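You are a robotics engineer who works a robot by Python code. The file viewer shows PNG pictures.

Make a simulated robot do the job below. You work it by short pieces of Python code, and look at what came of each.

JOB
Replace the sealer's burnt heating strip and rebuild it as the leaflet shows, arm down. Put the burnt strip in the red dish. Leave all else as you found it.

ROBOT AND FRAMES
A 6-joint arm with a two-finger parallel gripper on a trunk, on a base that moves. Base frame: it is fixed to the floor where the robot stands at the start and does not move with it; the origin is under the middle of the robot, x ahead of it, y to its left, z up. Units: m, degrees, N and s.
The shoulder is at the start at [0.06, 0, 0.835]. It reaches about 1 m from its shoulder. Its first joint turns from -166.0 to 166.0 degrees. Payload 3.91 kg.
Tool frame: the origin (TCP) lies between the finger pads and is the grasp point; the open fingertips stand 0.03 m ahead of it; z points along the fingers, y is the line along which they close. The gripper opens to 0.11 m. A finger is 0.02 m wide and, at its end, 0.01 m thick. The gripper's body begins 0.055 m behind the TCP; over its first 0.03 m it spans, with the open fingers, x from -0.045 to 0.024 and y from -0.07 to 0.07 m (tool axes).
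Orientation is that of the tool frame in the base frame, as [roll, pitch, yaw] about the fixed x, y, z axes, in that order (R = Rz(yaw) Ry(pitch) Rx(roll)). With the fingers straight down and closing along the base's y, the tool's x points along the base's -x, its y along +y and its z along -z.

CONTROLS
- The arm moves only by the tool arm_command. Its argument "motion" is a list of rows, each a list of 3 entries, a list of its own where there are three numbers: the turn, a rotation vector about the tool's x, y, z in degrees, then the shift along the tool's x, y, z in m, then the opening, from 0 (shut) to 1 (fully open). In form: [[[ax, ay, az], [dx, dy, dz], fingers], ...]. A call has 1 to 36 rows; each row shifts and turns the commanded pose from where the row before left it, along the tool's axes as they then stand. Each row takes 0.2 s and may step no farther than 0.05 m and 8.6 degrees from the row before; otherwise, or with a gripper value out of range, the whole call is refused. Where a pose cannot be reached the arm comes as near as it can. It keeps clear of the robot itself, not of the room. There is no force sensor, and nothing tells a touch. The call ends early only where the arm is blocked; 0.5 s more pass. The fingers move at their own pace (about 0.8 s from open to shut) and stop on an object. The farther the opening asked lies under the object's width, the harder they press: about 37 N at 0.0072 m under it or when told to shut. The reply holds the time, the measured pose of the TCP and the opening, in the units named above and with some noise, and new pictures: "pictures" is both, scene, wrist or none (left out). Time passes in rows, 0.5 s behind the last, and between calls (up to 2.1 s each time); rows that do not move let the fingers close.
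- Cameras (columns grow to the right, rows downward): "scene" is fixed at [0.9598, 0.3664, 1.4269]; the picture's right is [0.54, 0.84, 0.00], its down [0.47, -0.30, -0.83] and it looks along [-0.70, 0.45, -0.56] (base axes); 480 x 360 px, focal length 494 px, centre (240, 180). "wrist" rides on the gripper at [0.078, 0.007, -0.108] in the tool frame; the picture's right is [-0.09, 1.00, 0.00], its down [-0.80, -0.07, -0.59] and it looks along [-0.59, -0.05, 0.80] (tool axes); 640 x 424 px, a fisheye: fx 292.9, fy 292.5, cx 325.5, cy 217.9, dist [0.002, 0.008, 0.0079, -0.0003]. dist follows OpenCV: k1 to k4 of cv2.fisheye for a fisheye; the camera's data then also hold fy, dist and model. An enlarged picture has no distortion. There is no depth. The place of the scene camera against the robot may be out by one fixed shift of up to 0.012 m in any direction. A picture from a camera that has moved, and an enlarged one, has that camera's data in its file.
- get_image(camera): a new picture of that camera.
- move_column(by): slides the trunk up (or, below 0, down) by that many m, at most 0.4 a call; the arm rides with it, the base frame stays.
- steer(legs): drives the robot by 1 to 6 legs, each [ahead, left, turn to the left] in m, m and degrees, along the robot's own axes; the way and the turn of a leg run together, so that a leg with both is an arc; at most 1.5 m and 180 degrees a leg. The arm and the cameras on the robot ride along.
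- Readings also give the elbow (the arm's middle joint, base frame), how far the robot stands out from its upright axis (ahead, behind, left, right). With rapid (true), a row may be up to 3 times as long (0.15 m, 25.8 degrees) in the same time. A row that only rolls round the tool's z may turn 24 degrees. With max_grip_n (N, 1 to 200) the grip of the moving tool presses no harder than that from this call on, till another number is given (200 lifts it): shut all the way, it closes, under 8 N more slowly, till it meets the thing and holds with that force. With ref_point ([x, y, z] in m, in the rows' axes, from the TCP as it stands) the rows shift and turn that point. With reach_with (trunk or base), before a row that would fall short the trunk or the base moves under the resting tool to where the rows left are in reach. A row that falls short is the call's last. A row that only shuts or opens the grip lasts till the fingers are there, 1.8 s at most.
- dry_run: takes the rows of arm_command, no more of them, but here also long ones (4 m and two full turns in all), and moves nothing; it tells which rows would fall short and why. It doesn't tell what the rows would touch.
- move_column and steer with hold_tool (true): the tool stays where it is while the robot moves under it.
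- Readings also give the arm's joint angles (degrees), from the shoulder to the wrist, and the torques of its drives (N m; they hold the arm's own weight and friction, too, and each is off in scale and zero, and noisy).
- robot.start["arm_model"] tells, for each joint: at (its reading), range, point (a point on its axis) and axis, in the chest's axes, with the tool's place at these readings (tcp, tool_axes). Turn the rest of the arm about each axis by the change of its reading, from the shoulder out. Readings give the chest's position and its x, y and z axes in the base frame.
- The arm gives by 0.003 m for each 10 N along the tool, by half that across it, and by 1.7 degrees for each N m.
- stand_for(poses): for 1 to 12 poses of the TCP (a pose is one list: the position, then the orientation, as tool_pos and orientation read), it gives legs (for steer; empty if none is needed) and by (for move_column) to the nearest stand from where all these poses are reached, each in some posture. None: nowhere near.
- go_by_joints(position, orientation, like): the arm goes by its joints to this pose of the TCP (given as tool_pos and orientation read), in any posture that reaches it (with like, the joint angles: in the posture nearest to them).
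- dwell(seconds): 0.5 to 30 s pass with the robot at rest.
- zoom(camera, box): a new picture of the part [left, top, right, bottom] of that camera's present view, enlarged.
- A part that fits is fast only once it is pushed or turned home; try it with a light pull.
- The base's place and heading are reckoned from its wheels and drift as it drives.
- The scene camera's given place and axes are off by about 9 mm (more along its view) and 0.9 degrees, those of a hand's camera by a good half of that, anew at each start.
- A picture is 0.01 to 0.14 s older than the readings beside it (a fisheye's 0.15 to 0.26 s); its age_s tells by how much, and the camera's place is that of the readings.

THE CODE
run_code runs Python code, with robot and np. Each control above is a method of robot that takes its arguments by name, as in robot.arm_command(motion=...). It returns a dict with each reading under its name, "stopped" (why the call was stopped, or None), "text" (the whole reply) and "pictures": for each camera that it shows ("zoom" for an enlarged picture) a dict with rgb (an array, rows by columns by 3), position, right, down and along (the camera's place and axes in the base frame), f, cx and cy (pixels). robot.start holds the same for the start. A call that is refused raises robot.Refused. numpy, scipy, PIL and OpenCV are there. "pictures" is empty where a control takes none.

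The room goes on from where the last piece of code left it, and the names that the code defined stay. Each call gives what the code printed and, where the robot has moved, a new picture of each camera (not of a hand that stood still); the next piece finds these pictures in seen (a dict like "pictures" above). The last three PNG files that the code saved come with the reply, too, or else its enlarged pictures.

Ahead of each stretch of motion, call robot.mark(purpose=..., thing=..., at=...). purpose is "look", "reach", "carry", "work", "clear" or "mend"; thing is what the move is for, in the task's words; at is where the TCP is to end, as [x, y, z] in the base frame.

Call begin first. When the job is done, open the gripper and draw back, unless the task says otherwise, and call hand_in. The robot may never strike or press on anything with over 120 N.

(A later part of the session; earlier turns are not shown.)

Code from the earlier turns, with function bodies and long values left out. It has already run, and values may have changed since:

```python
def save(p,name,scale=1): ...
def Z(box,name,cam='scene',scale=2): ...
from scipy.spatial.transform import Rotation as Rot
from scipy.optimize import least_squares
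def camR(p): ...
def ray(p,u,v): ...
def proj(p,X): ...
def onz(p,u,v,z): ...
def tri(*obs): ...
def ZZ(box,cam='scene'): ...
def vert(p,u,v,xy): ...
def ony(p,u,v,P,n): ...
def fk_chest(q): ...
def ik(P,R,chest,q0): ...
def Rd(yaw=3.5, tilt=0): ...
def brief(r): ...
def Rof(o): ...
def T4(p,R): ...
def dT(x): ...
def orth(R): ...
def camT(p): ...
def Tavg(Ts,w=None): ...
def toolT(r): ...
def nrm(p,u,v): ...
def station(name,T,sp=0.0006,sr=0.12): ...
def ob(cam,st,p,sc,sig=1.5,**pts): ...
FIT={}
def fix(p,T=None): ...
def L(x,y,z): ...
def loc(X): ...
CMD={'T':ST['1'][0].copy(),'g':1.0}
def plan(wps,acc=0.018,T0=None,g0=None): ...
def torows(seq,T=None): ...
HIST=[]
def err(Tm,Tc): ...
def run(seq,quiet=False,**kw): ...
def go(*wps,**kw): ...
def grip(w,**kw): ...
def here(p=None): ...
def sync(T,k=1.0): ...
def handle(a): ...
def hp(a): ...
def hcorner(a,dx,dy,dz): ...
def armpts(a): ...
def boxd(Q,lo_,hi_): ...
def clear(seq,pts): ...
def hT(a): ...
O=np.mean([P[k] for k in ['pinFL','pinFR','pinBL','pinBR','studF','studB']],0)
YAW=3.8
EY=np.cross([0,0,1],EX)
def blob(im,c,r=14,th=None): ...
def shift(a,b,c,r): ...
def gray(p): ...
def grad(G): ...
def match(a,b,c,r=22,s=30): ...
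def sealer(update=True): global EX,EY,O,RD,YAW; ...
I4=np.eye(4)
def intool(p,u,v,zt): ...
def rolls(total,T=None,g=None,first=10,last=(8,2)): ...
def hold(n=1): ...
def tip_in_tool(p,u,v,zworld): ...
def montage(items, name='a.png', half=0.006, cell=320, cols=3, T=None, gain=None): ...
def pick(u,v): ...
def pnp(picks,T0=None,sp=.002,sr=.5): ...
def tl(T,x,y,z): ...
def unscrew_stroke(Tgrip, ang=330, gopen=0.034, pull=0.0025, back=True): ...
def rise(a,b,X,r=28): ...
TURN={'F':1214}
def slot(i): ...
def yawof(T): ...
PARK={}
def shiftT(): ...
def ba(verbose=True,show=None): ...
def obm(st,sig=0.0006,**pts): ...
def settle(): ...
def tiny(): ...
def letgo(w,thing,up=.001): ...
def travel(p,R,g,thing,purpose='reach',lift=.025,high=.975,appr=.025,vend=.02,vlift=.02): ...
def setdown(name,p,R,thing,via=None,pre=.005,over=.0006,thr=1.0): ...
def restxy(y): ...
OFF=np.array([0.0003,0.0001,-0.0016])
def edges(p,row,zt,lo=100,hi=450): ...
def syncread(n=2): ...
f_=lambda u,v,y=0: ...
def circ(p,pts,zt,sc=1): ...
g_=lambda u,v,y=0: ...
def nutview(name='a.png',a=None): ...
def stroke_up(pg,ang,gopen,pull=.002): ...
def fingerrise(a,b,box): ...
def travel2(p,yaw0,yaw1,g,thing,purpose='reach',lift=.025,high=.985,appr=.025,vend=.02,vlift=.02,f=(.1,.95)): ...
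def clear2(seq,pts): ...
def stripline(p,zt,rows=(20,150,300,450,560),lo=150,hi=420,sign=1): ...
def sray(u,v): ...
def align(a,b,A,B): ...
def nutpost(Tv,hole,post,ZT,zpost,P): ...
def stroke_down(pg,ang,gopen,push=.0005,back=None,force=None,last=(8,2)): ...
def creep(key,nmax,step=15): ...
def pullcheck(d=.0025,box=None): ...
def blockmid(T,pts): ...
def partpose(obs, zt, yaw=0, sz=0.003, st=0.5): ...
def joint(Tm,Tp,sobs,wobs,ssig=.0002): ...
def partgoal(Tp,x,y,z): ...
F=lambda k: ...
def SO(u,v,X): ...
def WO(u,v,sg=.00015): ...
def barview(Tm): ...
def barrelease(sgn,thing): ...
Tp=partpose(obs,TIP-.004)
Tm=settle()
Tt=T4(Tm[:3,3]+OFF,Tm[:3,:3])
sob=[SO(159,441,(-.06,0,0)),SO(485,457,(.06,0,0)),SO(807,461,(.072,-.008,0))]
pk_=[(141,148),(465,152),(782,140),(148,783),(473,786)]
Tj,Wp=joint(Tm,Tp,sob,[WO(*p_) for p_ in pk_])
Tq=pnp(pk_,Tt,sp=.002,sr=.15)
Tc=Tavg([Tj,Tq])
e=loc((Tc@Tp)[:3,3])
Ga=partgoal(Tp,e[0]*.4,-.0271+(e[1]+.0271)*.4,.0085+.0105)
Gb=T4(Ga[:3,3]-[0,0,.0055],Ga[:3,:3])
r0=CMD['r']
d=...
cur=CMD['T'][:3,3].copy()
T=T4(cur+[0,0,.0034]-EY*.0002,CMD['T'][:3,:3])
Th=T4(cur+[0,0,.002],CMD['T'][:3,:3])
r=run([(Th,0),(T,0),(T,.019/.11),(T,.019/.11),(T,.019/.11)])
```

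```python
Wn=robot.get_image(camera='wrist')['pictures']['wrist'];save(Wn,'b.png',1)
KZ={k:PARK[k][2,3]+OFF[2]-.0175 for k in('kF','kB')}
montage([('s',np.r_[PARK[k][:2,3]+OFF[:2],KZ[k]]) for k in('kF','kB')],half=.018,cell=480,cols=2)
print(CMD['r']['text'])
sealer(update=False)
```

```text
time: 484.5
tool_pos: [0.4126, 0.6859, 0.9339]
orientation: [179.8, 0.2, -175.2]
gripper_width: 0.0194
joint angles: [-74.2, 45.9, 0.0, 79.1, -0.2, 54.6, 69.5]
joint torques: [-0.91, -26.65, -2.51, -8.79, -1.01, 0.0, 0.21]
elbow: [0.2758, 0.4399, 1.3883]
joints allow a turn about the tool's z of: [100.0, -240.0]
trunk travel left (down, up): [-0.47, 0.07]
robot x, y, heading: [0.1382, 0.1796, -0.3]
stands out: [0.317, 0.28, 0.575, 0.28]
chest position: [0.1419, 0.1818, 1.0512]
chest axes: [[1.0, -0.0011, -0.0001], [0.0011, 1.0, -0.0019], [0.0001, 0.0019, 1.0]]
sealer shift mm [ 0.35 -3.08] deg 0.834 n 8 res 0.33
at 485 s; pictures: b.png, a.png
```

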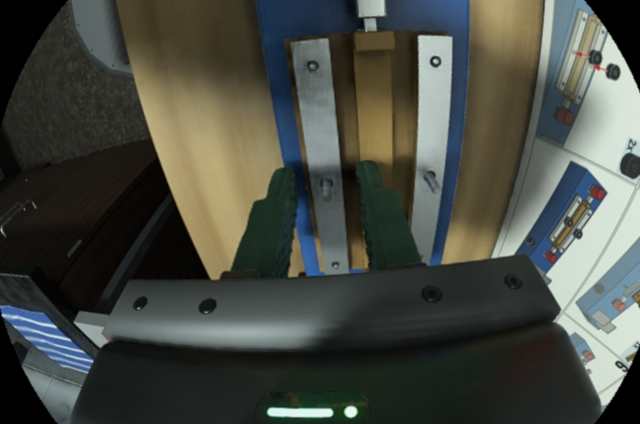

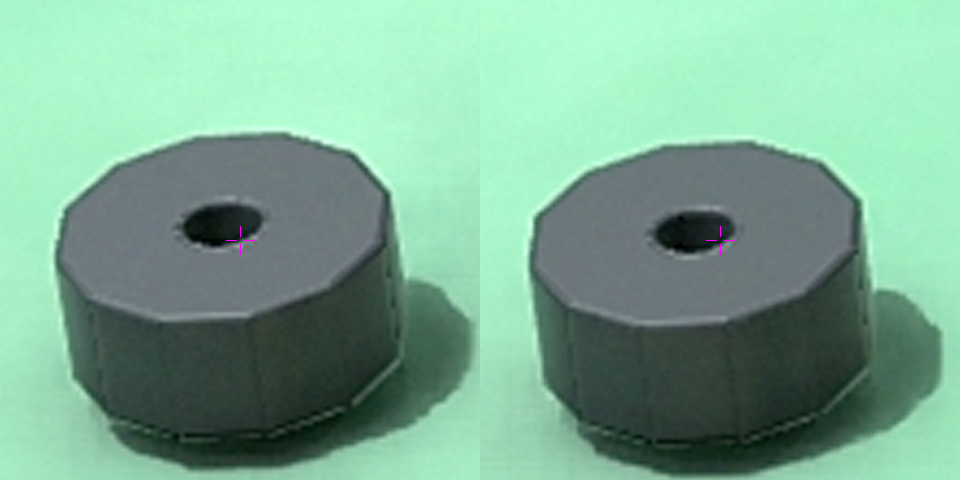

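```python
KN={}
for k,c_,vs in(('kF',(222,224),[(57,256),(66,208),(118,165),(199,136),(285,133),(354,153),(388,193),(382,240),(330,286),(247,316),(160,319),(90,298)]),('kB',(694,231),[(532,263),(536,217),(586,173),(666,145),(753,143),(823,162),(859,202),(856,248),(806,292),(727,321),(639,323),(568,303)])):
    P_=[]
    for u,v in [c_]+vs:
        cam,X,z,a,b=pick(u,v);P_.append(onz(fix(z),a,b,KZ[k]))
    P_=np.array(P_);c=P_[1:].mean(0);an=np.degrees(np.arctan2(*(P_[1:]-c)[:,[1,0]].T))
    ph=np.degrees(np.angle(np.exp(1j*np.radians(an*12)).mean()))/12
    KN[k]=(c,ph);print(k,c.round(4),P_[0].round(4),'vertex phase',ph.round(1),'flat normal',(ph+15)%30,'R',np.linalg.norm(P_[1:]-c,axis=1).mean())
r=robot.get_image(camera='wrist');print(r['text'][:400])
ch=np.array(CMD['r']['chest position']);
for yw in (123.5,183.5,213.5,243.5):
    q,e=ik(PARK['kB'][:3,3],Rd(yw),ch,[-90,45,0,79,0,55,90-yw]);print(yw,q.round(1),e)
tiny()
```

```text
kF [0.1722 0.6012 0.8612] [0.1721 0.6011 0.8612] vertex phase -12.2 flat normal 2.8437903225948045 R 0.012387253512760396
kB [0.1702 0.6415 0.8619] [0.17   0.6414 0.8619] vertex phase -12.1 flat normal 2.898276997660396 R 0.012364556779355426
taken
123.5 [-101.8   44.5    0.    95.5    0.    40.1  -21.7] 7.673930031503578e-11
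183.5 [-101.8   44.5    0.    95.5    0.    40.1  -81.7] 2.310117293337257e-14
213.5 [-101.8   44.5    0.    95.5    0.    40.1 -111.7] 6.442765321302082e-11
243.5 [-101.8   44.5    0.    95.5    0.    40.1 -141.7] 1.1757649375413584e-10
at 485 s; pictures: a.png
```

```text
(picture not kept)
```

```python
syncread(1)
CMD['T']=T4(CMD['T'][:3,3],Rd(yawof(CMD['T'][:3,:3])))
r=travel2([0.1743,0.6016,0.8812],yawof(CMD['T'][:3,:3]),123,.034,"black knob (front)",lift=.021,high=.975,f=(.05,.95))
Tm=settle()
k1w=ZZ([270,120,390,240],'wrist');save(k1w,'a.png',1.5)
z=Z([190,185,290,260],'b.png',scale=1.5)
```

```text
clear 0.131
t 489.2 rows 19 pos [0.1754, 0.6011, 0.881] w 0.0341 err mm [ 1.1 -0.5 -0.2] deg [ 0.11 -0.17 -0.1 ] tq [-1.26, -21.79, -2.63, -6.23, -0.7, 0.0, 0.21]
settled err mm [ 0.1 -0.8 -0.3] deg [ 0.08 -0.18 -0.1 ] tq [-1.35, -21.56, -2.52, -6.27, -0.66, -0.02, 0.22] w 0.0341
at 490 s; pictures: scene, wrist, a.png, b.png
```

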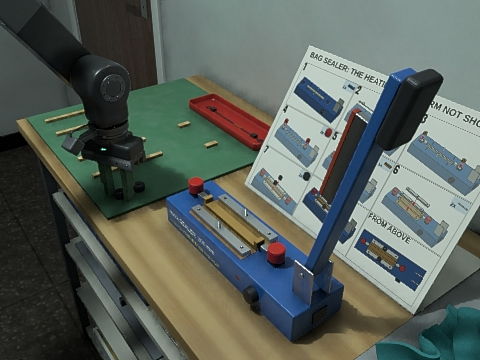

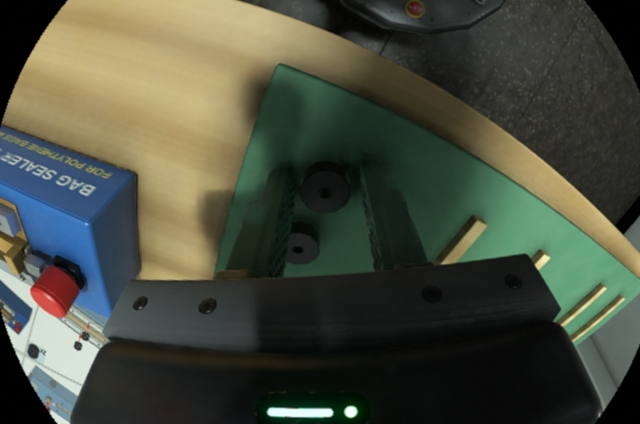

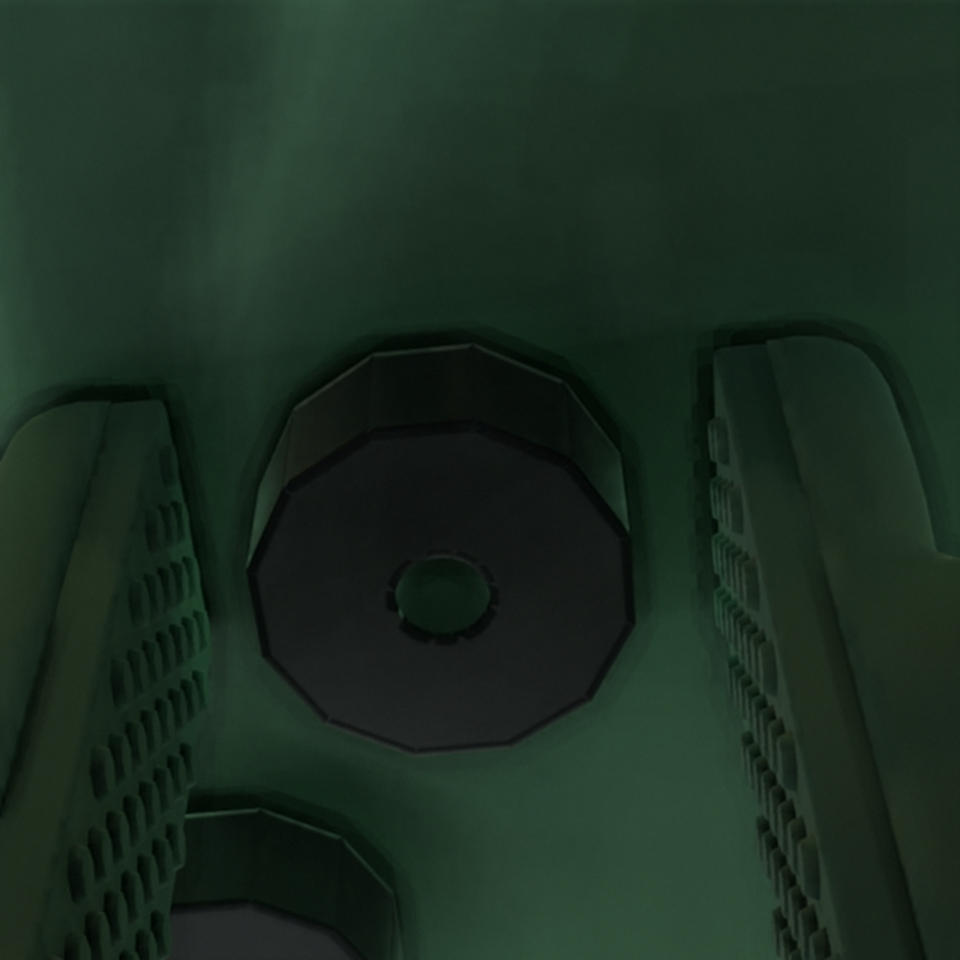

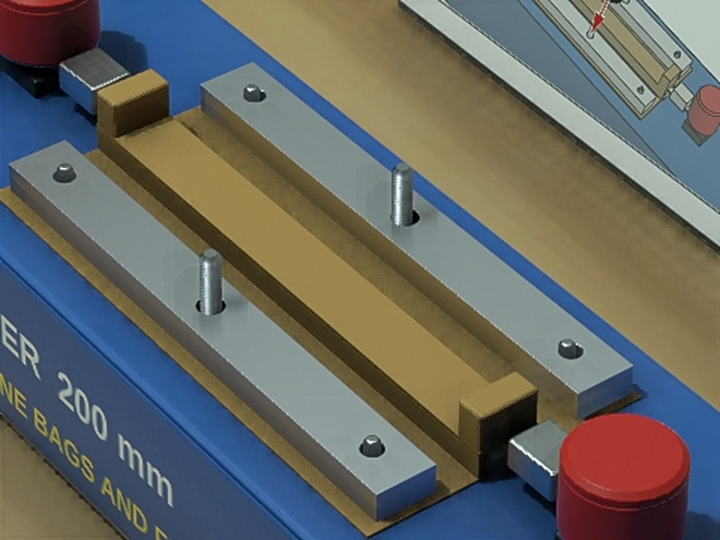

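```python
def knobfit(p,top,bot=(),Hk=.0138,Rk_=.0123):
    # top: picks of the 12 top corners; free x,y,zt,phase
    Mi=np.linalg.inv(FIT['M']);D=[nrm(p,u/1.5,v/1.5) for u,v in list(top)+list(bot)]
    P0=np.array([onz(fix(p,I4),u/1.5,v/1.5,.018 if i<len(top) else .018+Hk)[:2] for i,(u,v) in enumerate(list(top)+list(bot))]);c0=P0[:len(top)].mean(0)
    an=np.arctan2(*(P0-c0)[:,[1,0]].T);ph=np.angle(np.exp(12j*an[:len(top)]).mean())/12;an=np.round((an-ph)/(np.pi/6))*np.pi/6
    def f(x):
        res=[]
        for i,(d,a) in enumerate(zip(D,an)):
            X=np.array([x[0]+Rk_*np.cos(a+x[3]),x[1]+Rk_*np.sin(a+x[3]),x[2]+(0 if i<len(top) else x[4])]);c=Mi[:3,:3]@X+Mi[:3,3];n=np.linalg.norm(c);res.append((c/n-d)*n/1e-4)
        return np.r_[np.concatenate(res),(x[4]-Hk)/.002]
    s=least_squares(f,[*c0,.018,ph,Hk],x_scale=1e-3);print('centre mm',(s.x[:3]*1e3).round(2),'phase',np.degrees(s.x[3]).round(1),'H',round(s.x[4]*1e3,2),'rms',np.sqrt((s.fun**2).mean()).round(2));return s.x
top=[(368,423),(475,420),(571,460),(631,537),(635,622),(592,700),(513,745),(415,753),(326,721),(262,655),(248,571),(287,487)];bot=[(373,354),(472,344),(563,381),(296,407)]
for R_ in(.0122,.0123,.0124): knobfit(k1w,top,bot,Rk_=R_)
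print(onz(fix(k1w,I4),443/1.5,596/1.5,.018)*1e3)
# height of the mat from the scene view and the reading
print('knob top by reading', Tm[2,3]+OFF[2]-KZ['kF'])
```

```text
centre mm [ 1.84 -0.4  15.35] phase 14.5 H 10.39 rms 0.89
centre mm [ 1.25 -0.46 16.32] phase 14.5 H 10.47 rms 0.89
centre mm [ 0.65 -0.52 17.29] phase 14.5 H 10.56 rms 0.9
[ 0.2154 -0.5795 18.    ]
knob top by reading 0.018095468089099342
at 490 s; pictures: none, as the robot has not moved
```

```python
robot.mark(purpose='reach',thing='black knob (front)',at=Tm[:3,3].tolist())
Tg=CMD['T']@T4([.0005,-.0003,0],np.eye(3))
r=run([(Tg,CMD['g']),(Tg,0)])
assert .0225<r['gripper_width']<.0245
ZK=.0172;HK=.0137
ph_=L(0,-.027,.0233+.0025+HK+ZK)-OFF
r=travel2(ph_,123,YAW+236,None,"black knob (front)",purpose='carry',lift=.012,high=.975,appr=.01,vend=.006,f=(.05,.97))
print(r['joint angles'])
Tm=settle();Tt=T4(Tm[:3,3]+OFF,Tm[:3,:3])
k1w=ZZ([270,120,390,240],'wrist');save(k1w,'b.png',1.5)
montage([('w',F(k)) for k in('pinFL','pinBL','studB','studF','pinFR','pinBR')]+[('s',F('studF')),('s',tl(Tt,0,0,ZK)),('s',F('studB'))],T=Tt,half=.007)
```

```text
t 490.6 rows 2 pos [0.176, 0.6002, 0.8801] w 0.0233 err mm [ 1.2 -1.1 -1.1] deg [ 0.31  0.08 -0.1 ] tq [-1.22, -21.45, -2.52, -6.77, -0.67, -0.01, 0.13]
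clear 0.101
t 495.2 rows 19 pos [0.4139, 0.6838, 0.9525] w 0.0233 err mm [ 0.1 -1.4 -0.8] deg [ 0.17 -0.1   0.1 ] tq [-0.88, -26.51, -2.28, -9.22, -1.04, 0.05, 0.2]
[-73.9, 44.2, 0.0, 78.2, 0.1, 57.3, -166.9]
settled err mm [ 0.2 -1.7 -0.7] deg [ 0.23 -0.03  0.1 ] tq [-1.04, -26.41, -2.35, -8.85, -1.07, -0.08, 0.2] w 0.0233
at 496 s; pictures: scene, wrist, b.png, a.png
```

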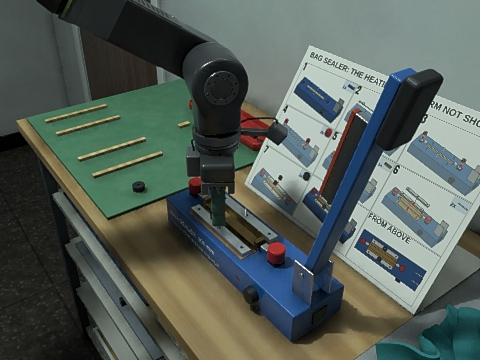

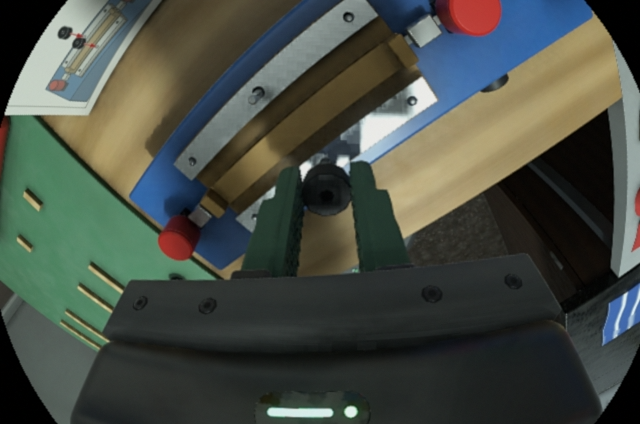

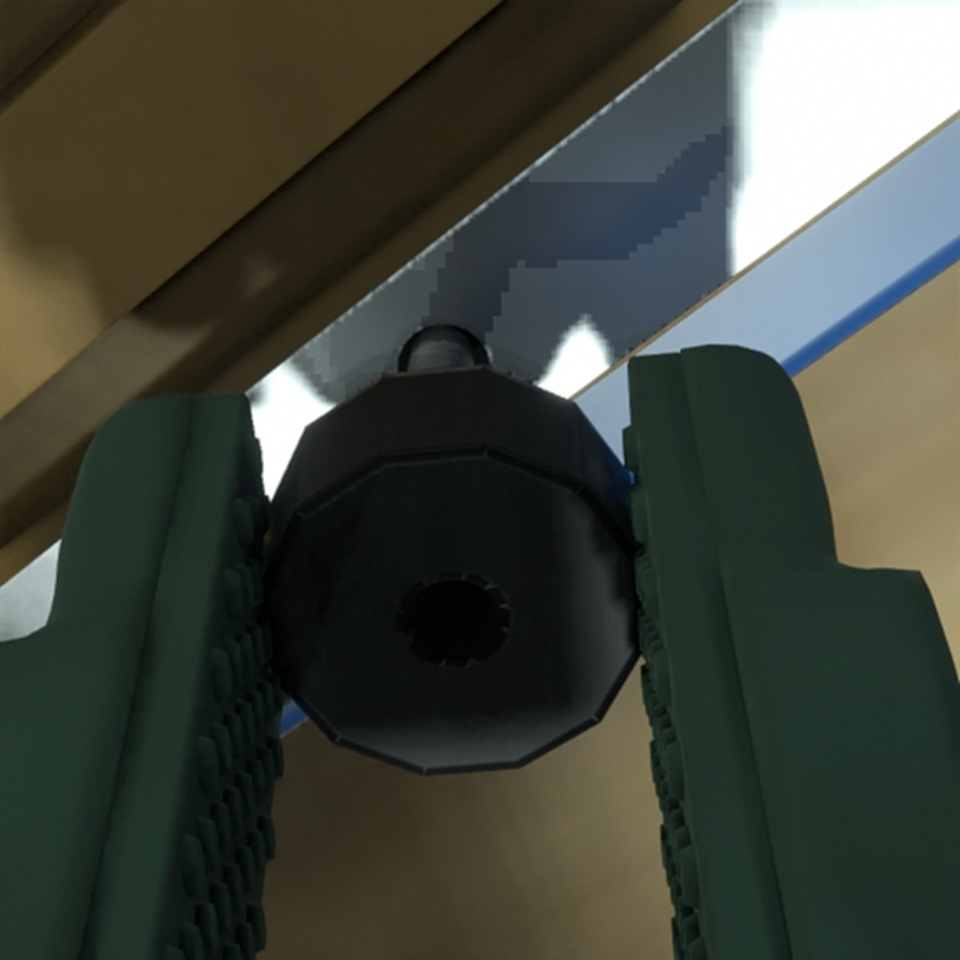

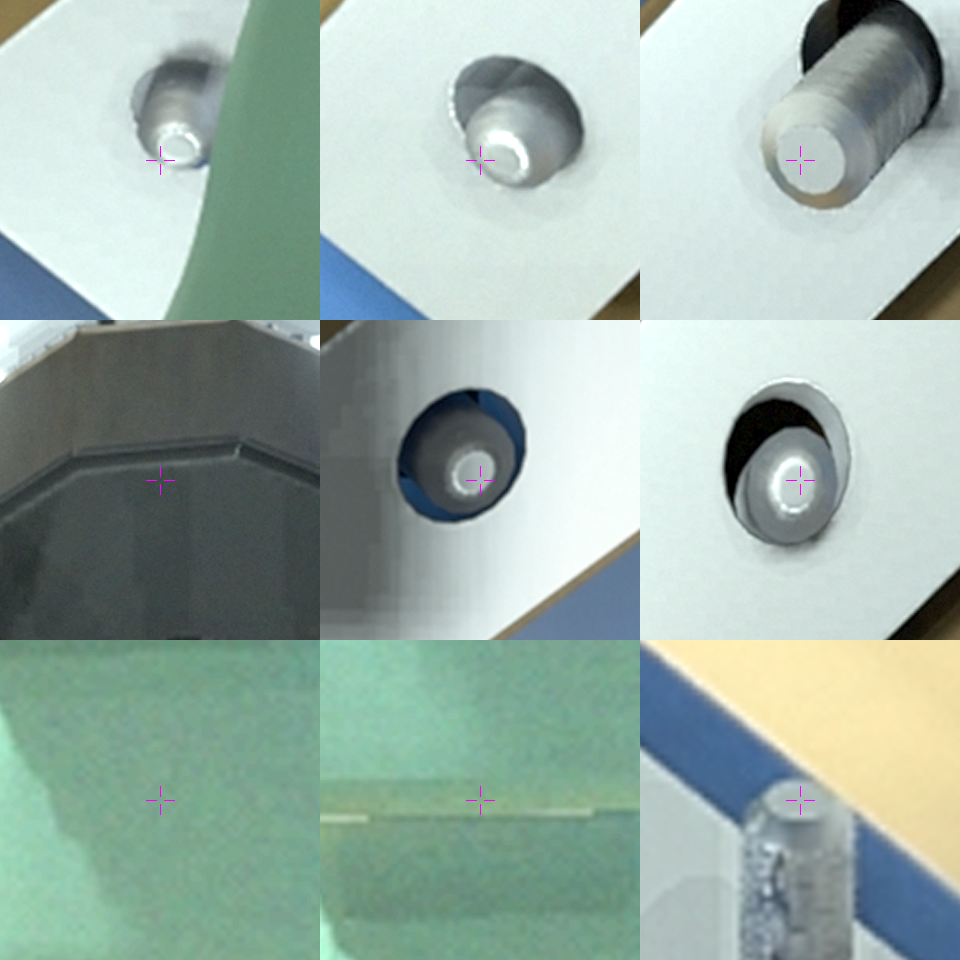

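```python
Tq=pnp([(177,148),(503,160),(811,159),(473,472),(793,482)],Tt,sp=.002,sr=.25)
top=[(380,457),(486,449),(582,486),(600,721),(521,768),(424,773),(335,741),(299,513)];bot=[(383,374),(484,364),(573,402),(305,427)]
def knobfit2(p,top,bot,hole,Rk_=.01237,Hk=.0105):
    Mi=np.linalg.inv(FIT['M']);pts=list(top)+list(bot);D=[nrm(p,u/1.5,v/1.5) for u,v in pts]
    P0=np.array([onz(fix(p,I4),u/1.5,v/1.5,.0172 if i<len(top) else .0172+Hk)[:2] for i,(u,v) in enumerate(pts)]);c0=onz(fix(p,I4),hole[0]/1.5,hole[1]/1.5,.0172)[:2]
    an=np.arctan2(*(P0-c0)[:,[1,0]].T);ph=np.angle(np.exp(12j*an).mean())/12;an=np.round((an-ph)/(np.pi/6))*np.pi/6
    def f(x):
        res=[]
        for i,(d,a) in enumerate(zip(D,an)):
            X=np.array([x[0]+Rk_*np.cos(a+x[3]),x[1]+Rk_*np.sin(a+x[3]),x[2]+(0 if i<len(top) else x[4])]);c=Mi[:3,:3]@X+Mi[:3,3];n=np.linalg.norm(c);res.append((c/n-d)*n/1e-4)
        return np.r_[np.concatenate(res),(x[4]-Hk)/.002]
    s=least_squares(f,[*c0,.0172,ph,Hk],x_scale=1e-3);print('hole@17.2',(c0*1e3).round(2),'centre mm',(s.x[:3]*1e3).round(2),'phase',np.degrees(s.x[3]).round(1),'H',round(s.x[4]*1e3,2),'rms',np.sqrt((s.fun**2).mean()).round(2));return s.x
kx=knobfit2(k1w,top,bot,(454,619))
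print('knob bottom local',(loc(tl(Tq,kx[0],kx[1],kx[2]+.0137))*1e3).round(2))
print('stud at bar top by wrist',(loc(onz(fix(k1w,Tq),444/1.5,364/1.5,O[2]+.0085))*1e3).round(2));tiny()
```

```text
pnp - cmd: mm [-0.15  0.26  1.38] deg [ 0.02 -0.03 -0.28] res(0.1mm) [0.4 0.8 0.8 0.8 1.1]
  tcp loc mm [ -0.03 -28.46  57.37]
hole@17.2 [-1.06 -0.  ] centre mm [-1.21 -0.05 17.36] phase 14.6 H 11.27 rms 0.54
knob bottom local [ -0.7 -29.3  26.3]
stud at bar top by wrist [  0.43 -26.85   8.5 ]
at 496 s; pictures: a.png
```

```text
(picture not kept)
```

```python
CMD['T']=Tq.copy();KC=np.array([kx[0],kx[1],kx[2]+.0137]);Rk=Rd(YAW+236)
def knobgoal(x,y,z,R=None):
    R=Rk if R is None else R
    return L(x,y,z)-R@KC
r0=CMD['r']
robot.mark(purpose='carry',thing='black knob (front)',at=(knobgoal(0,-.027,.0117)-OFF).tolist())
r=go(dict(p=knobgoal(.0001,-.0269,.0250),R=Rk,v=.003))
Tm=settle();Tt=CMD['T']
montage([('w',F(k)) for k in('pinFL','pinBL','studB','studF','pinFR','pinBR')],T=Tt,half=.007)
```

```text
t 496.2 rows 1 pos [0.415, 0.6866, 0.951] w 0.0233 err mm [ 0.2  0.2 -0.1] deg [0.1  0.17 0.1 ] tq [-1.35, -27.05, -2.5, -9.03, -1.16, -0.06, 0.16]
settled err mm [-0.4 -0.3  0.5] deg [0.22 0.03 0.05] tq [-1.18, -27.01, -2.3, -9.13, -1.02, -0.04, 0.18] w 0.0233
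at 497 s; pictures: scene, wrist, a.png
```

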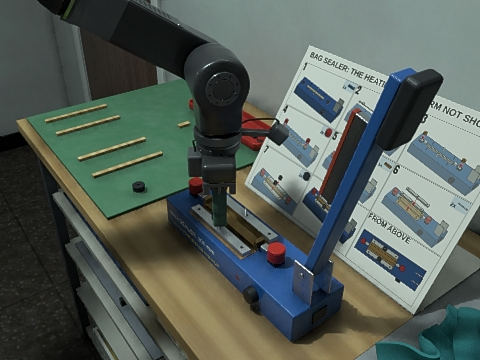

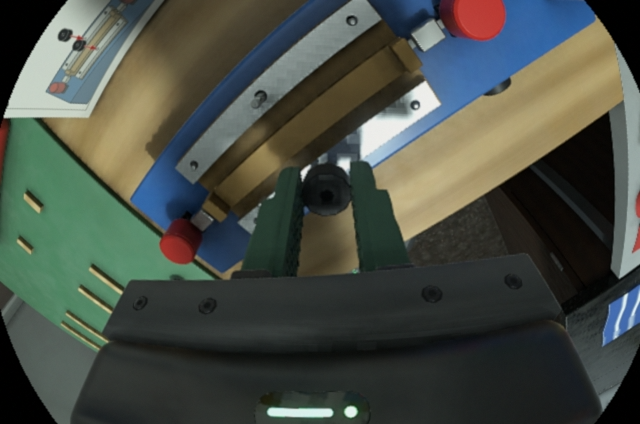

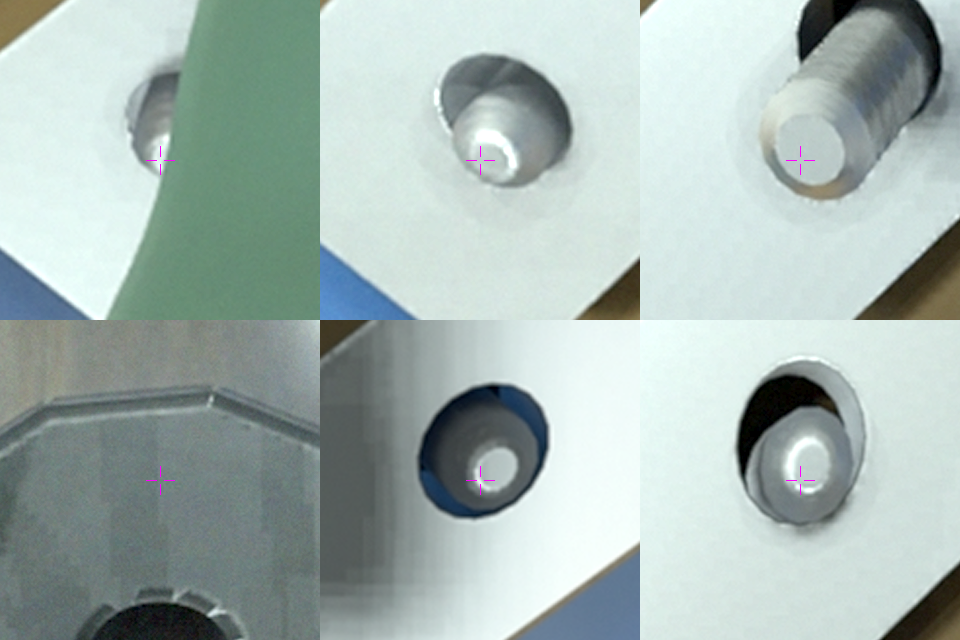

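```python
Tq=pnp([(490,158),(809,149),(496,469),(806,462)],Tt,sp=.002,sr=.25)
e=loc(tl(Tq,*KC));print('knob bottom',(e*1e3).round(2))
assert np.hypot(e[0],e[1]+.027)<.0012
CMD['T']=Tq.copy();Rk=Tq[:3,:3]
r0=CMD['r'];xy=(e[0]*.3,-.0269+(e[1]+.0269)*.3)
r=go(dict(p=knobgoal(*xy,.0235),v=.002,r=.0005),dict(p=knobgoal(*xy,.0200),v=.002))
d=np.array(r['joint torques'])-r0['joint torques'];print(d.round(1))
if d[1]+d[3]<1.8:
    for zz in(.0135,.0115,.0105):
        r=go(dict(p=knobgoal(*xy,zz),v=.003));d=np.array(r['joint torques'])-r0['joint torques'];print(zz,d.round(1))
        if d[1]+d[3]>1.8: break
n1=nutview()
```

```text
pnp - cmd: mm [-0.76 -0.22 -0.37] deg [ 0.2  -0.01 -0.19] res(0.1mm) [0.4 1.1 1.1 1.4]
  tcp loc mm [  0.04 -26.09  55.69]
knob bottom [ -0.67 -26.95  24.62]
t 497.6 rows 3 pos [0.4144, 0.6868, 0.9482] w 0.0233 err mm [-0.1  0.5  2.1] deg [ 0.03 -0.    0.18] tq [-1.31, -26.76, -2.52, -8.37, -1.04, -0.14, 0.18]
[-0.1  0.2 -0.2  0.8 -0.  -0.1  0. ]
t 498.5 rows 3 pos [0.4142, 0.687, 0.9413] w 0.0233 err mm [-0.3  0.7  1.7] deg [ 0.03 -0.    0.18] tq [-2.1, -26.45, -2.56, -9.95, -1.24, -0.27, 0.21]
0.0135 [-0.9  0.6 -0.3 -0.8 -0.2 -0.2  0. ]
t 499.1 rows 1 pos [0.4156, 0.6871, 0.938] w 0.0232 err mm [1.1 0.8 0.4] deg [-0.15  0.09  0.18] tq [0.06, -27.74, -2.53, -9.94, -1.24, -0.44, 0.16]
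0.0115 [ 1.2 -0.7 -0.2 -0.8 -0.2 -0.4 -0. ]
t 499.4 rows 1 pos [0.4156, 0.6871, 0.938] w 0.0234 err mm [1.1 0.8 1.4] deg [-0.15  0.09  0.18] tq [-1.94, -25.86, -2.66, -10.04, -1.16, -0.67, 0.22]
0.0105 [-0.8  1.2 -0.4 -0.9 -0.1 -0.6  0. ]
at 499 s; pictures: scene, wrist, a.png
```

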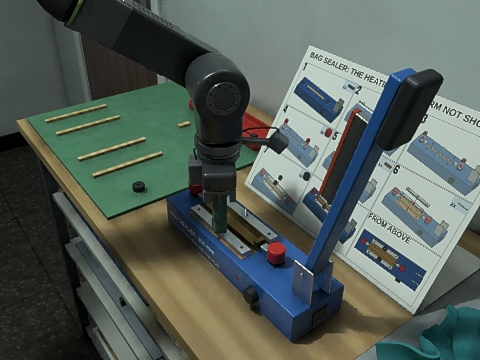

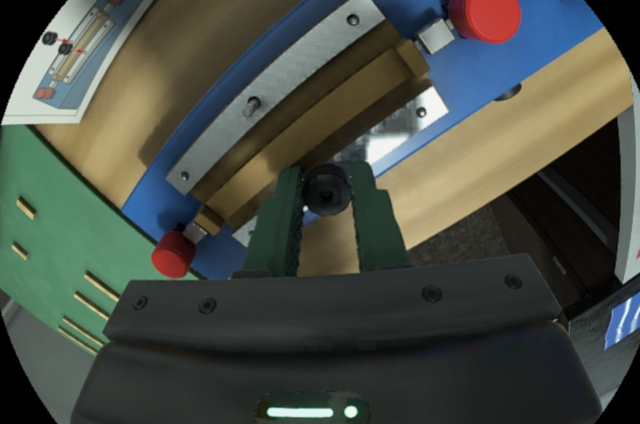

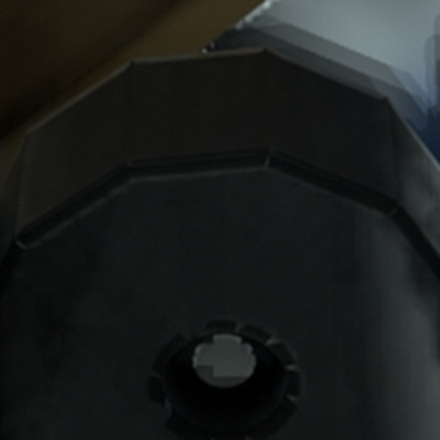

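```python
def rollabout(ang,c,last=(8,2)):
    rest=ang-10-sum(last);n=int(np.ceil(rest/23.5));steps=[10]+[rest/n]*n+list(last)
    r=robot.arm_command(motion=[[[0,0,float(a)],[0,0,0],0] for a in steps],ref_point=[float(c[0]),float(c[1]),0.])
    C=T4([c[0],c[1],0],np.eye(3));CMD['T']=CMD['T']@C@T4([0,0,0],Rot.from_euler('z',ang,degrees=True).as_matrix())@np.linalg.inv(C)
    CMD['r']=r;HIST.append((CMD['T'].copy(),r));e=err(toolT(r),CMD['T'])
    print('t',r['time'],'pos',r['tool_pos'],'w',r['gripper_width'],'err',e[0].round(1),e[1].round(2),'tq',r['joint torques'],'q7',r['joint angles'][-1],r['stopped']);return r
robot.mark(purpose='work',thing='black knob (front)',at=list(CMD['r']['tool_pos']))
BOXKF=[205,205,245,240];b0=ZZ(BOXKF)
r=run([(T4(CMD['T'][:3,3]+[-.0002,-.0005,-.0004],CMD['T'][:3,:3]),0)])
r=rollabout(330,KC);TURN['kF']=330
n2=nutview(a=n1)
```

```text
t 499.9 rows 1 pos [0.4156, 0.6871, 0.938] w 0.0234 err mm [1.3 1.3 1.8] deg [-0.06  0.05  0.18] tq [0.61, -26.4, -2.44, -8.5, -1.23, -0.11, 0.08]
t 503.7 pos [0.4139, 0.6849, 0.938] w 0.0234 err [ 0.2 -1.   1.8] [-0.1   0.31  0.28] tq [-1.25, -27.76, -2.48, -10.05, -1.37, -0.7, 0.21] q7 163.0 None
at 504 s; pictures: scene, wrist, a.png
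```

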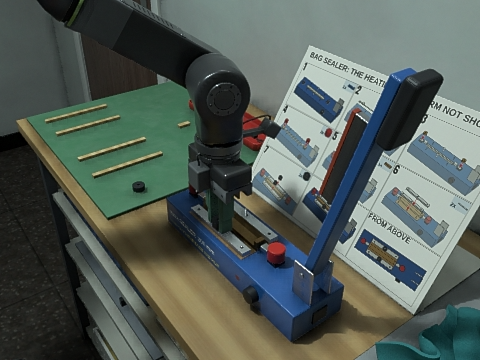

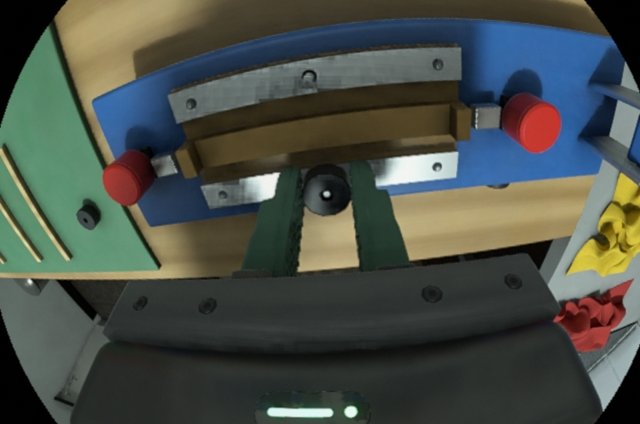

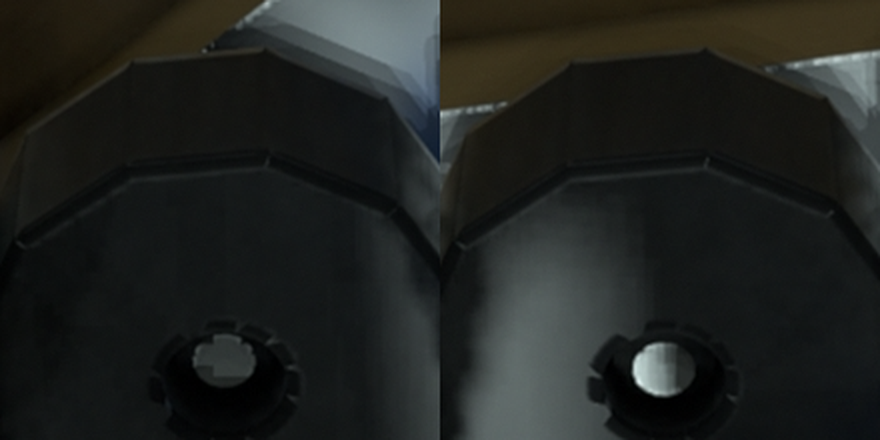

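```python
pg=tl(CMD['T'],KC[0],KC[1],0)+[-.0001,-.0004,0]
print(loc(pg)*1e3)
for i in range(2):
    pg=pg-[0,0,.0002]
    a,r0,r=stroke_down(pg,330,.031);TURN['kF']+=330
    pg=pg-[0,0,.0005]
n3=nutview(a=a);print(TURN)
```

```text
[ -0.5849 -27.8947  41.161 ]
z [0.4148, 0.6864, 0.938] [0.414, 0.6853, 0.9367] w 0.0234 0.0234 tq [-0.82, -26.5, -2.25, -9.21, -1.08, 0.06, 0.22] [0.58, -27.71, -2.37, -8.86, -1.27, 0.2, 0.18] q7 162.9 yaw err 0.48
z [0.4132, 0.6851, 0.9371] [0.4141, 0.6845, 0.9352] w 0.0234 0.0234 tq [-0.37, -26.65, -2.6, -9.24, -1.24, -0.02, 0.16] [-1.55, -27.21, -2.31, -10.36, -1.04, -0.51, 0.2] q7 162.9 yaw err 0.48
{'F': 1544, 'B': 1466, 'L': 1311, 'R': 1200, 'Rin': 1131, 'Lin': 1122, 'kF': 990}
at 521 s; pictures: scene, wrist, a.png
```

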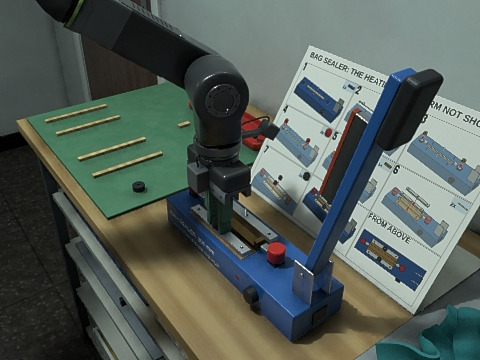

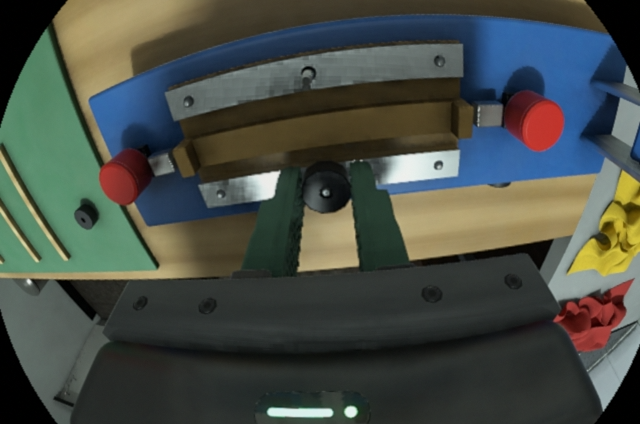

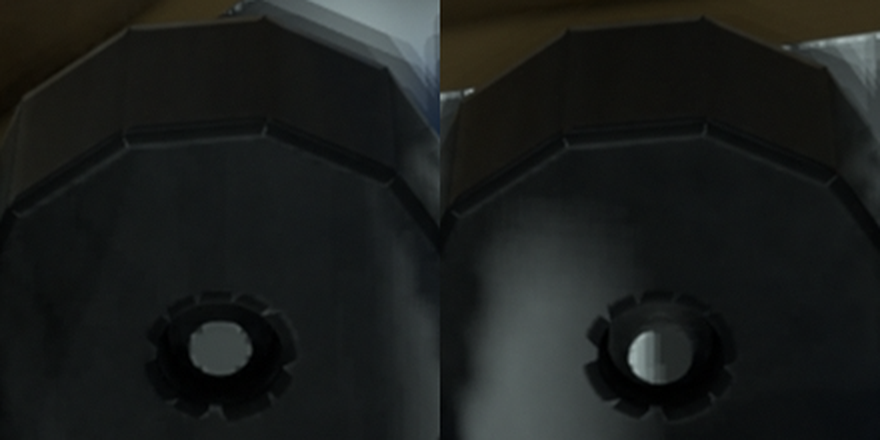

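```python
pg=pg-[0,0,.0001]
a,r0,r=stroke_down(pg,330,.031);TURN['kF']+=330
pg=pg-[0,0,.0005]
n3=nutview(a=a)
if r['joint torques'][6]<.3 and r['gripper_width']<.0237:
    a,r0,r=stroke_down(pg,105,.031,back=210,push=.0003);TURN['kF']+=105
    if r['joint torques'][6]<.3: print(creep('kF',6))
    n3=nutview('b.png',a=a)
print(TURN)
```

```text
z [0.4139, 0.6847, 0.9347] [0.4152, 0.6851, 0.9345] w 0.0236 0.0233 tq [-1.69, -27.0, -2.53, -10.16, -1.11, -0.62, 0.21] [-1.57, -27.38, -2.39, -9.19, -0.83, 0.07, 0.22] q7 162.8 yaw err 0.78
z [0.4149, 0.6854, 0.936] [0.4144, 0.6851, 0.9346] w 0.0232 0.0232 tq [-0.9, -26.79, -2.43, -9.19, -0.92, 0.08, 0.15] [-2.06, -27.5, -2.74, -9.03, -0.48, 0.19, 0.14] q7 57.4 yaw err 0.98
1440 w 0.0232 tq7 0.24 yaw err 0.58 q7 72.7
1455 w 0.0232 tq7 0.37 yaw err 0.78 q7 87.6
True
{'F': 1544, 'B': 1466, 'L': 1311, 'R': 1200, 'Rin': 1131, 'Lin': 1122, 'kF': 1455}
at 538 s; pictures: scene, wrist, a.png, b.png
```

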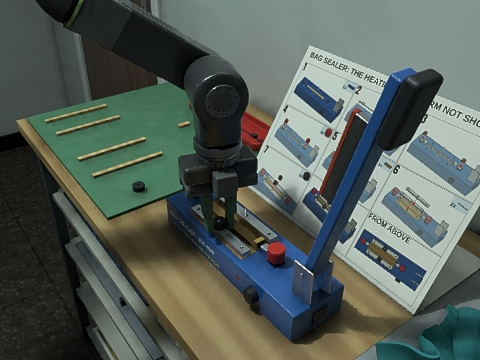

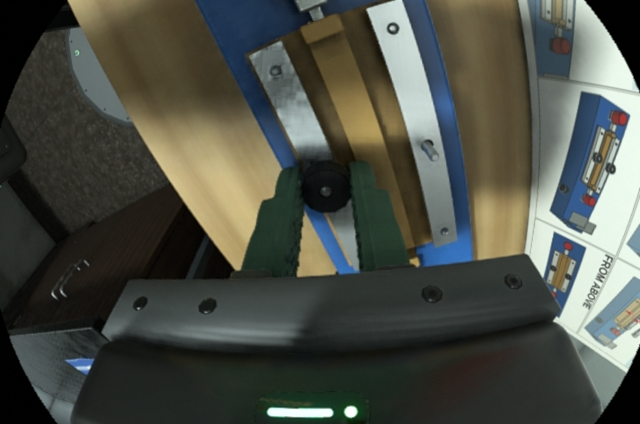

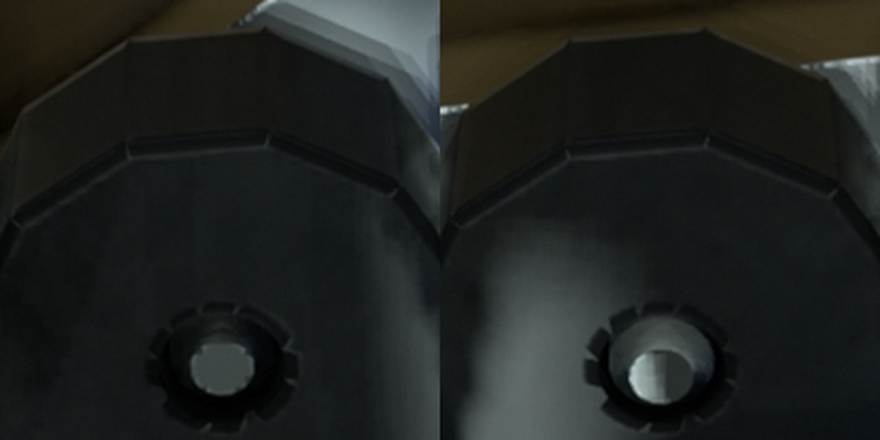

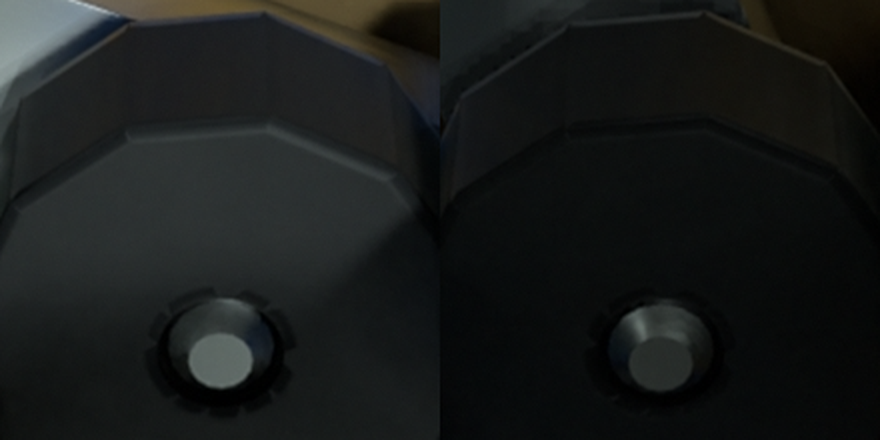

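```python
def snug(key,step):
    T=CMD['T'];r=run([(T@T4([0,0,0],Rot.from_euler('z',step*f,degrees=True).as_matrix()),0) for f in(.5,1)],quiet=True);TURN[key]+=step
    print(TURN[key],'w',r['gripper_width'],'tq7',r['joint torques'][6],'yaw err',err(toolT(r),CMD['T'])[1][2].round(2),'q7',r['joint angles'][-1]);return r
r=snug('kF',10)
n4=nutview(a=n3)
```

```text
1465 w 0.0232 tq7 0.39 yaw err 1.08 q7 97.6
at 539 s; pictures: scene, wrist, a.png
```

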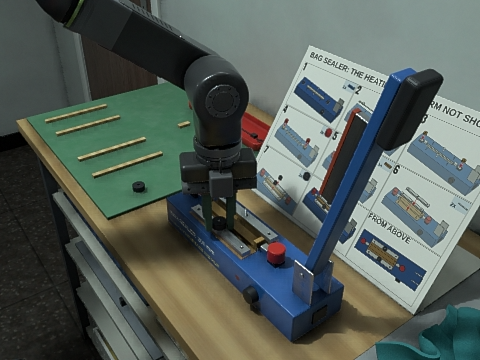

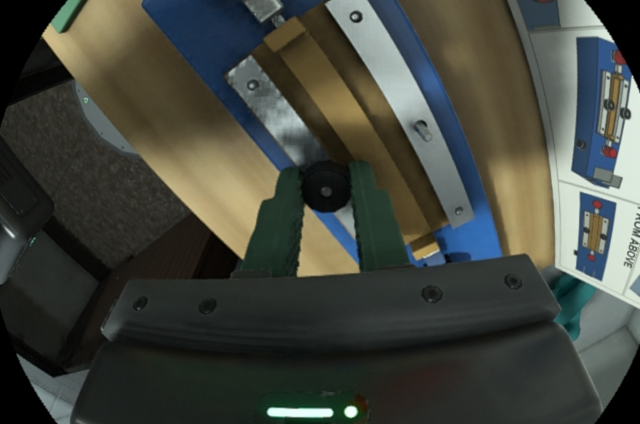

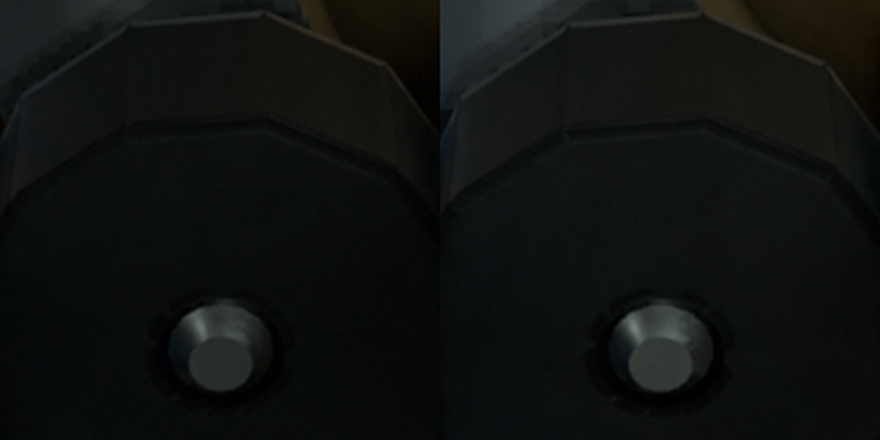

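```python
r=snug('kF',12)
n5=nutview(a=n4)
```

```text
1477 w 0.0234 tq7 0.41 yaw err 1.28 q7 109.2
at 540 s; pictures: scene, wrist, a.png
```

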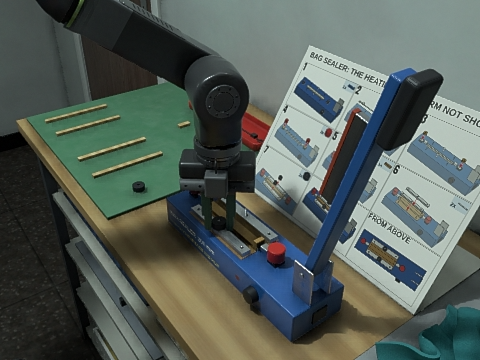

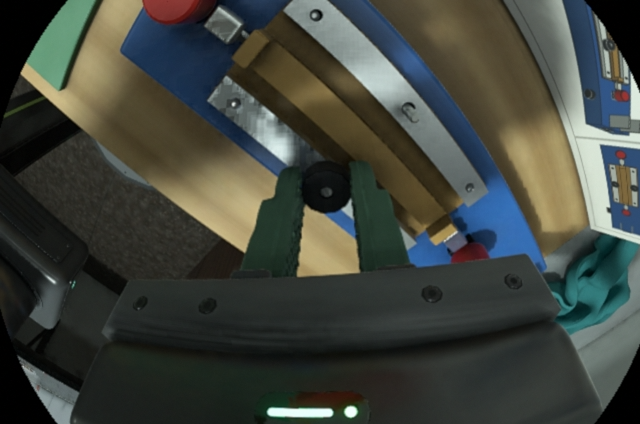

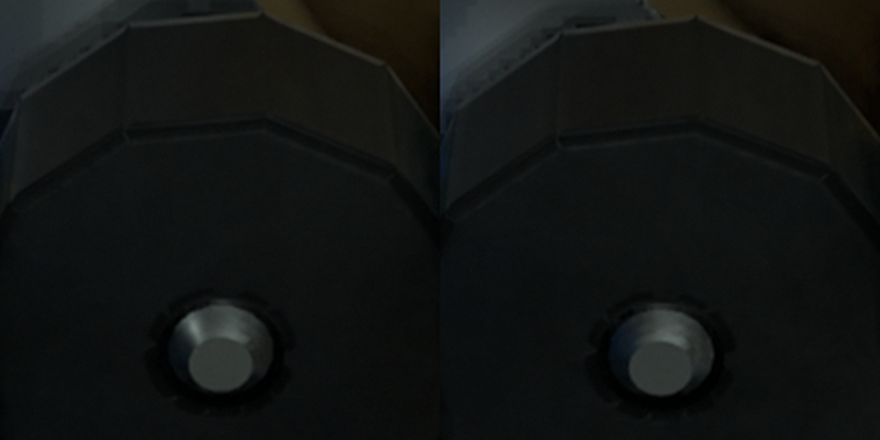

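```python
r=snug('kF',12)
n6=nutview(a=n5)
```

```text
1489 w 0.0235 tq7 0.52 yaw err 1.48 q7 121.1
at 540 s; pictures: scene, wrist, a.png
```

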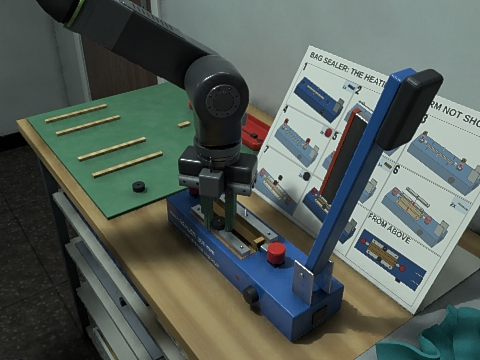

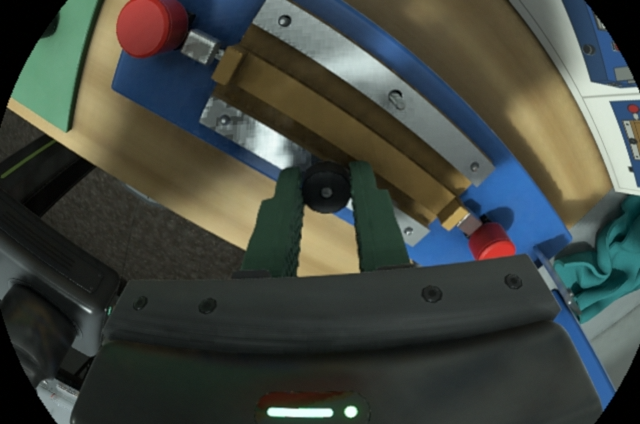

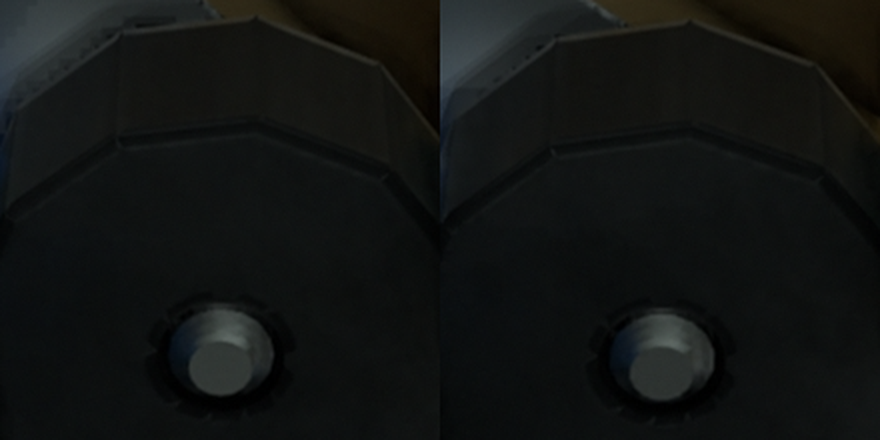

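```python
yawnow=YAW+236-330+210-105-(TURN['kF']-1425);print(yawnow,yawof(CMD['T'][:3,:3]))
r=pullcheck(.0025)
cur=CMD['T'][:3,3].copy()
robot.mark(purpose='clear',thing='black knob (front)',at=(cur+[0,0,.04]).tolist())
T=T4(cur-[0,0,.0018],CMD['T'][:3,:3]);r=run([(T,0),(T,.034/.11),(T,.034/.11)])
syncread(1);CMD['T']=T4(CMD['T'][:3,3],toolT(r)[:3,:3])
r=travel2([0.1720,0.6423,0.8816],yawnow,93,.034,"black knob (back)",lift=.018,high=.975,f=(.05,.95))
Tm=settle()
k1w=ZZ([270,120,390,240],'wrist');save(k1w,'a.png',1.5)
z=Z([190,185,290,260],'b.png',scale=1.5)
sealer(update=False)
```

```text
-48.3977455344189 -48.58370782340333
pull: dz 0.0 dtq [-0.8 -3.7  0.2 -0.2  0.1  0.7 -0.3]
t 541.8 rows 3 pos [0.4129, 0.6857, 0.9366] w 0.0345 err mm [-0.7  1.4  2. ] deg [-0.27 -0.06  0.48] tq [-1.14, -26.94, -2.33, -9.06, -0.97, 0.03, 0.23]
clear 0.121
t 547.4 rows 22 pos [0.1735, 0.6395, 0.8814] w 0.0345 err mm [ 1.5 -2.8 -0.2] deg [0.2  0.01 0.2 ] tq [-1.37, -23.33, -2.35, -6.71, -0.72, 0.04, 0.17]
settled err mm [ 1.1 -2.6 -0.2] deg [0.2  0.06 0.22] tq [-1.4, -23.71, -2.73, -6.65, -0.74, -0.01, 0.19] w 0.0345
sealer shift mm [ 0.32 -3.12] deg 0.847 n 8 res 0.27
at 548 s; pictures: scene, wrist, a.png, b.png
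```

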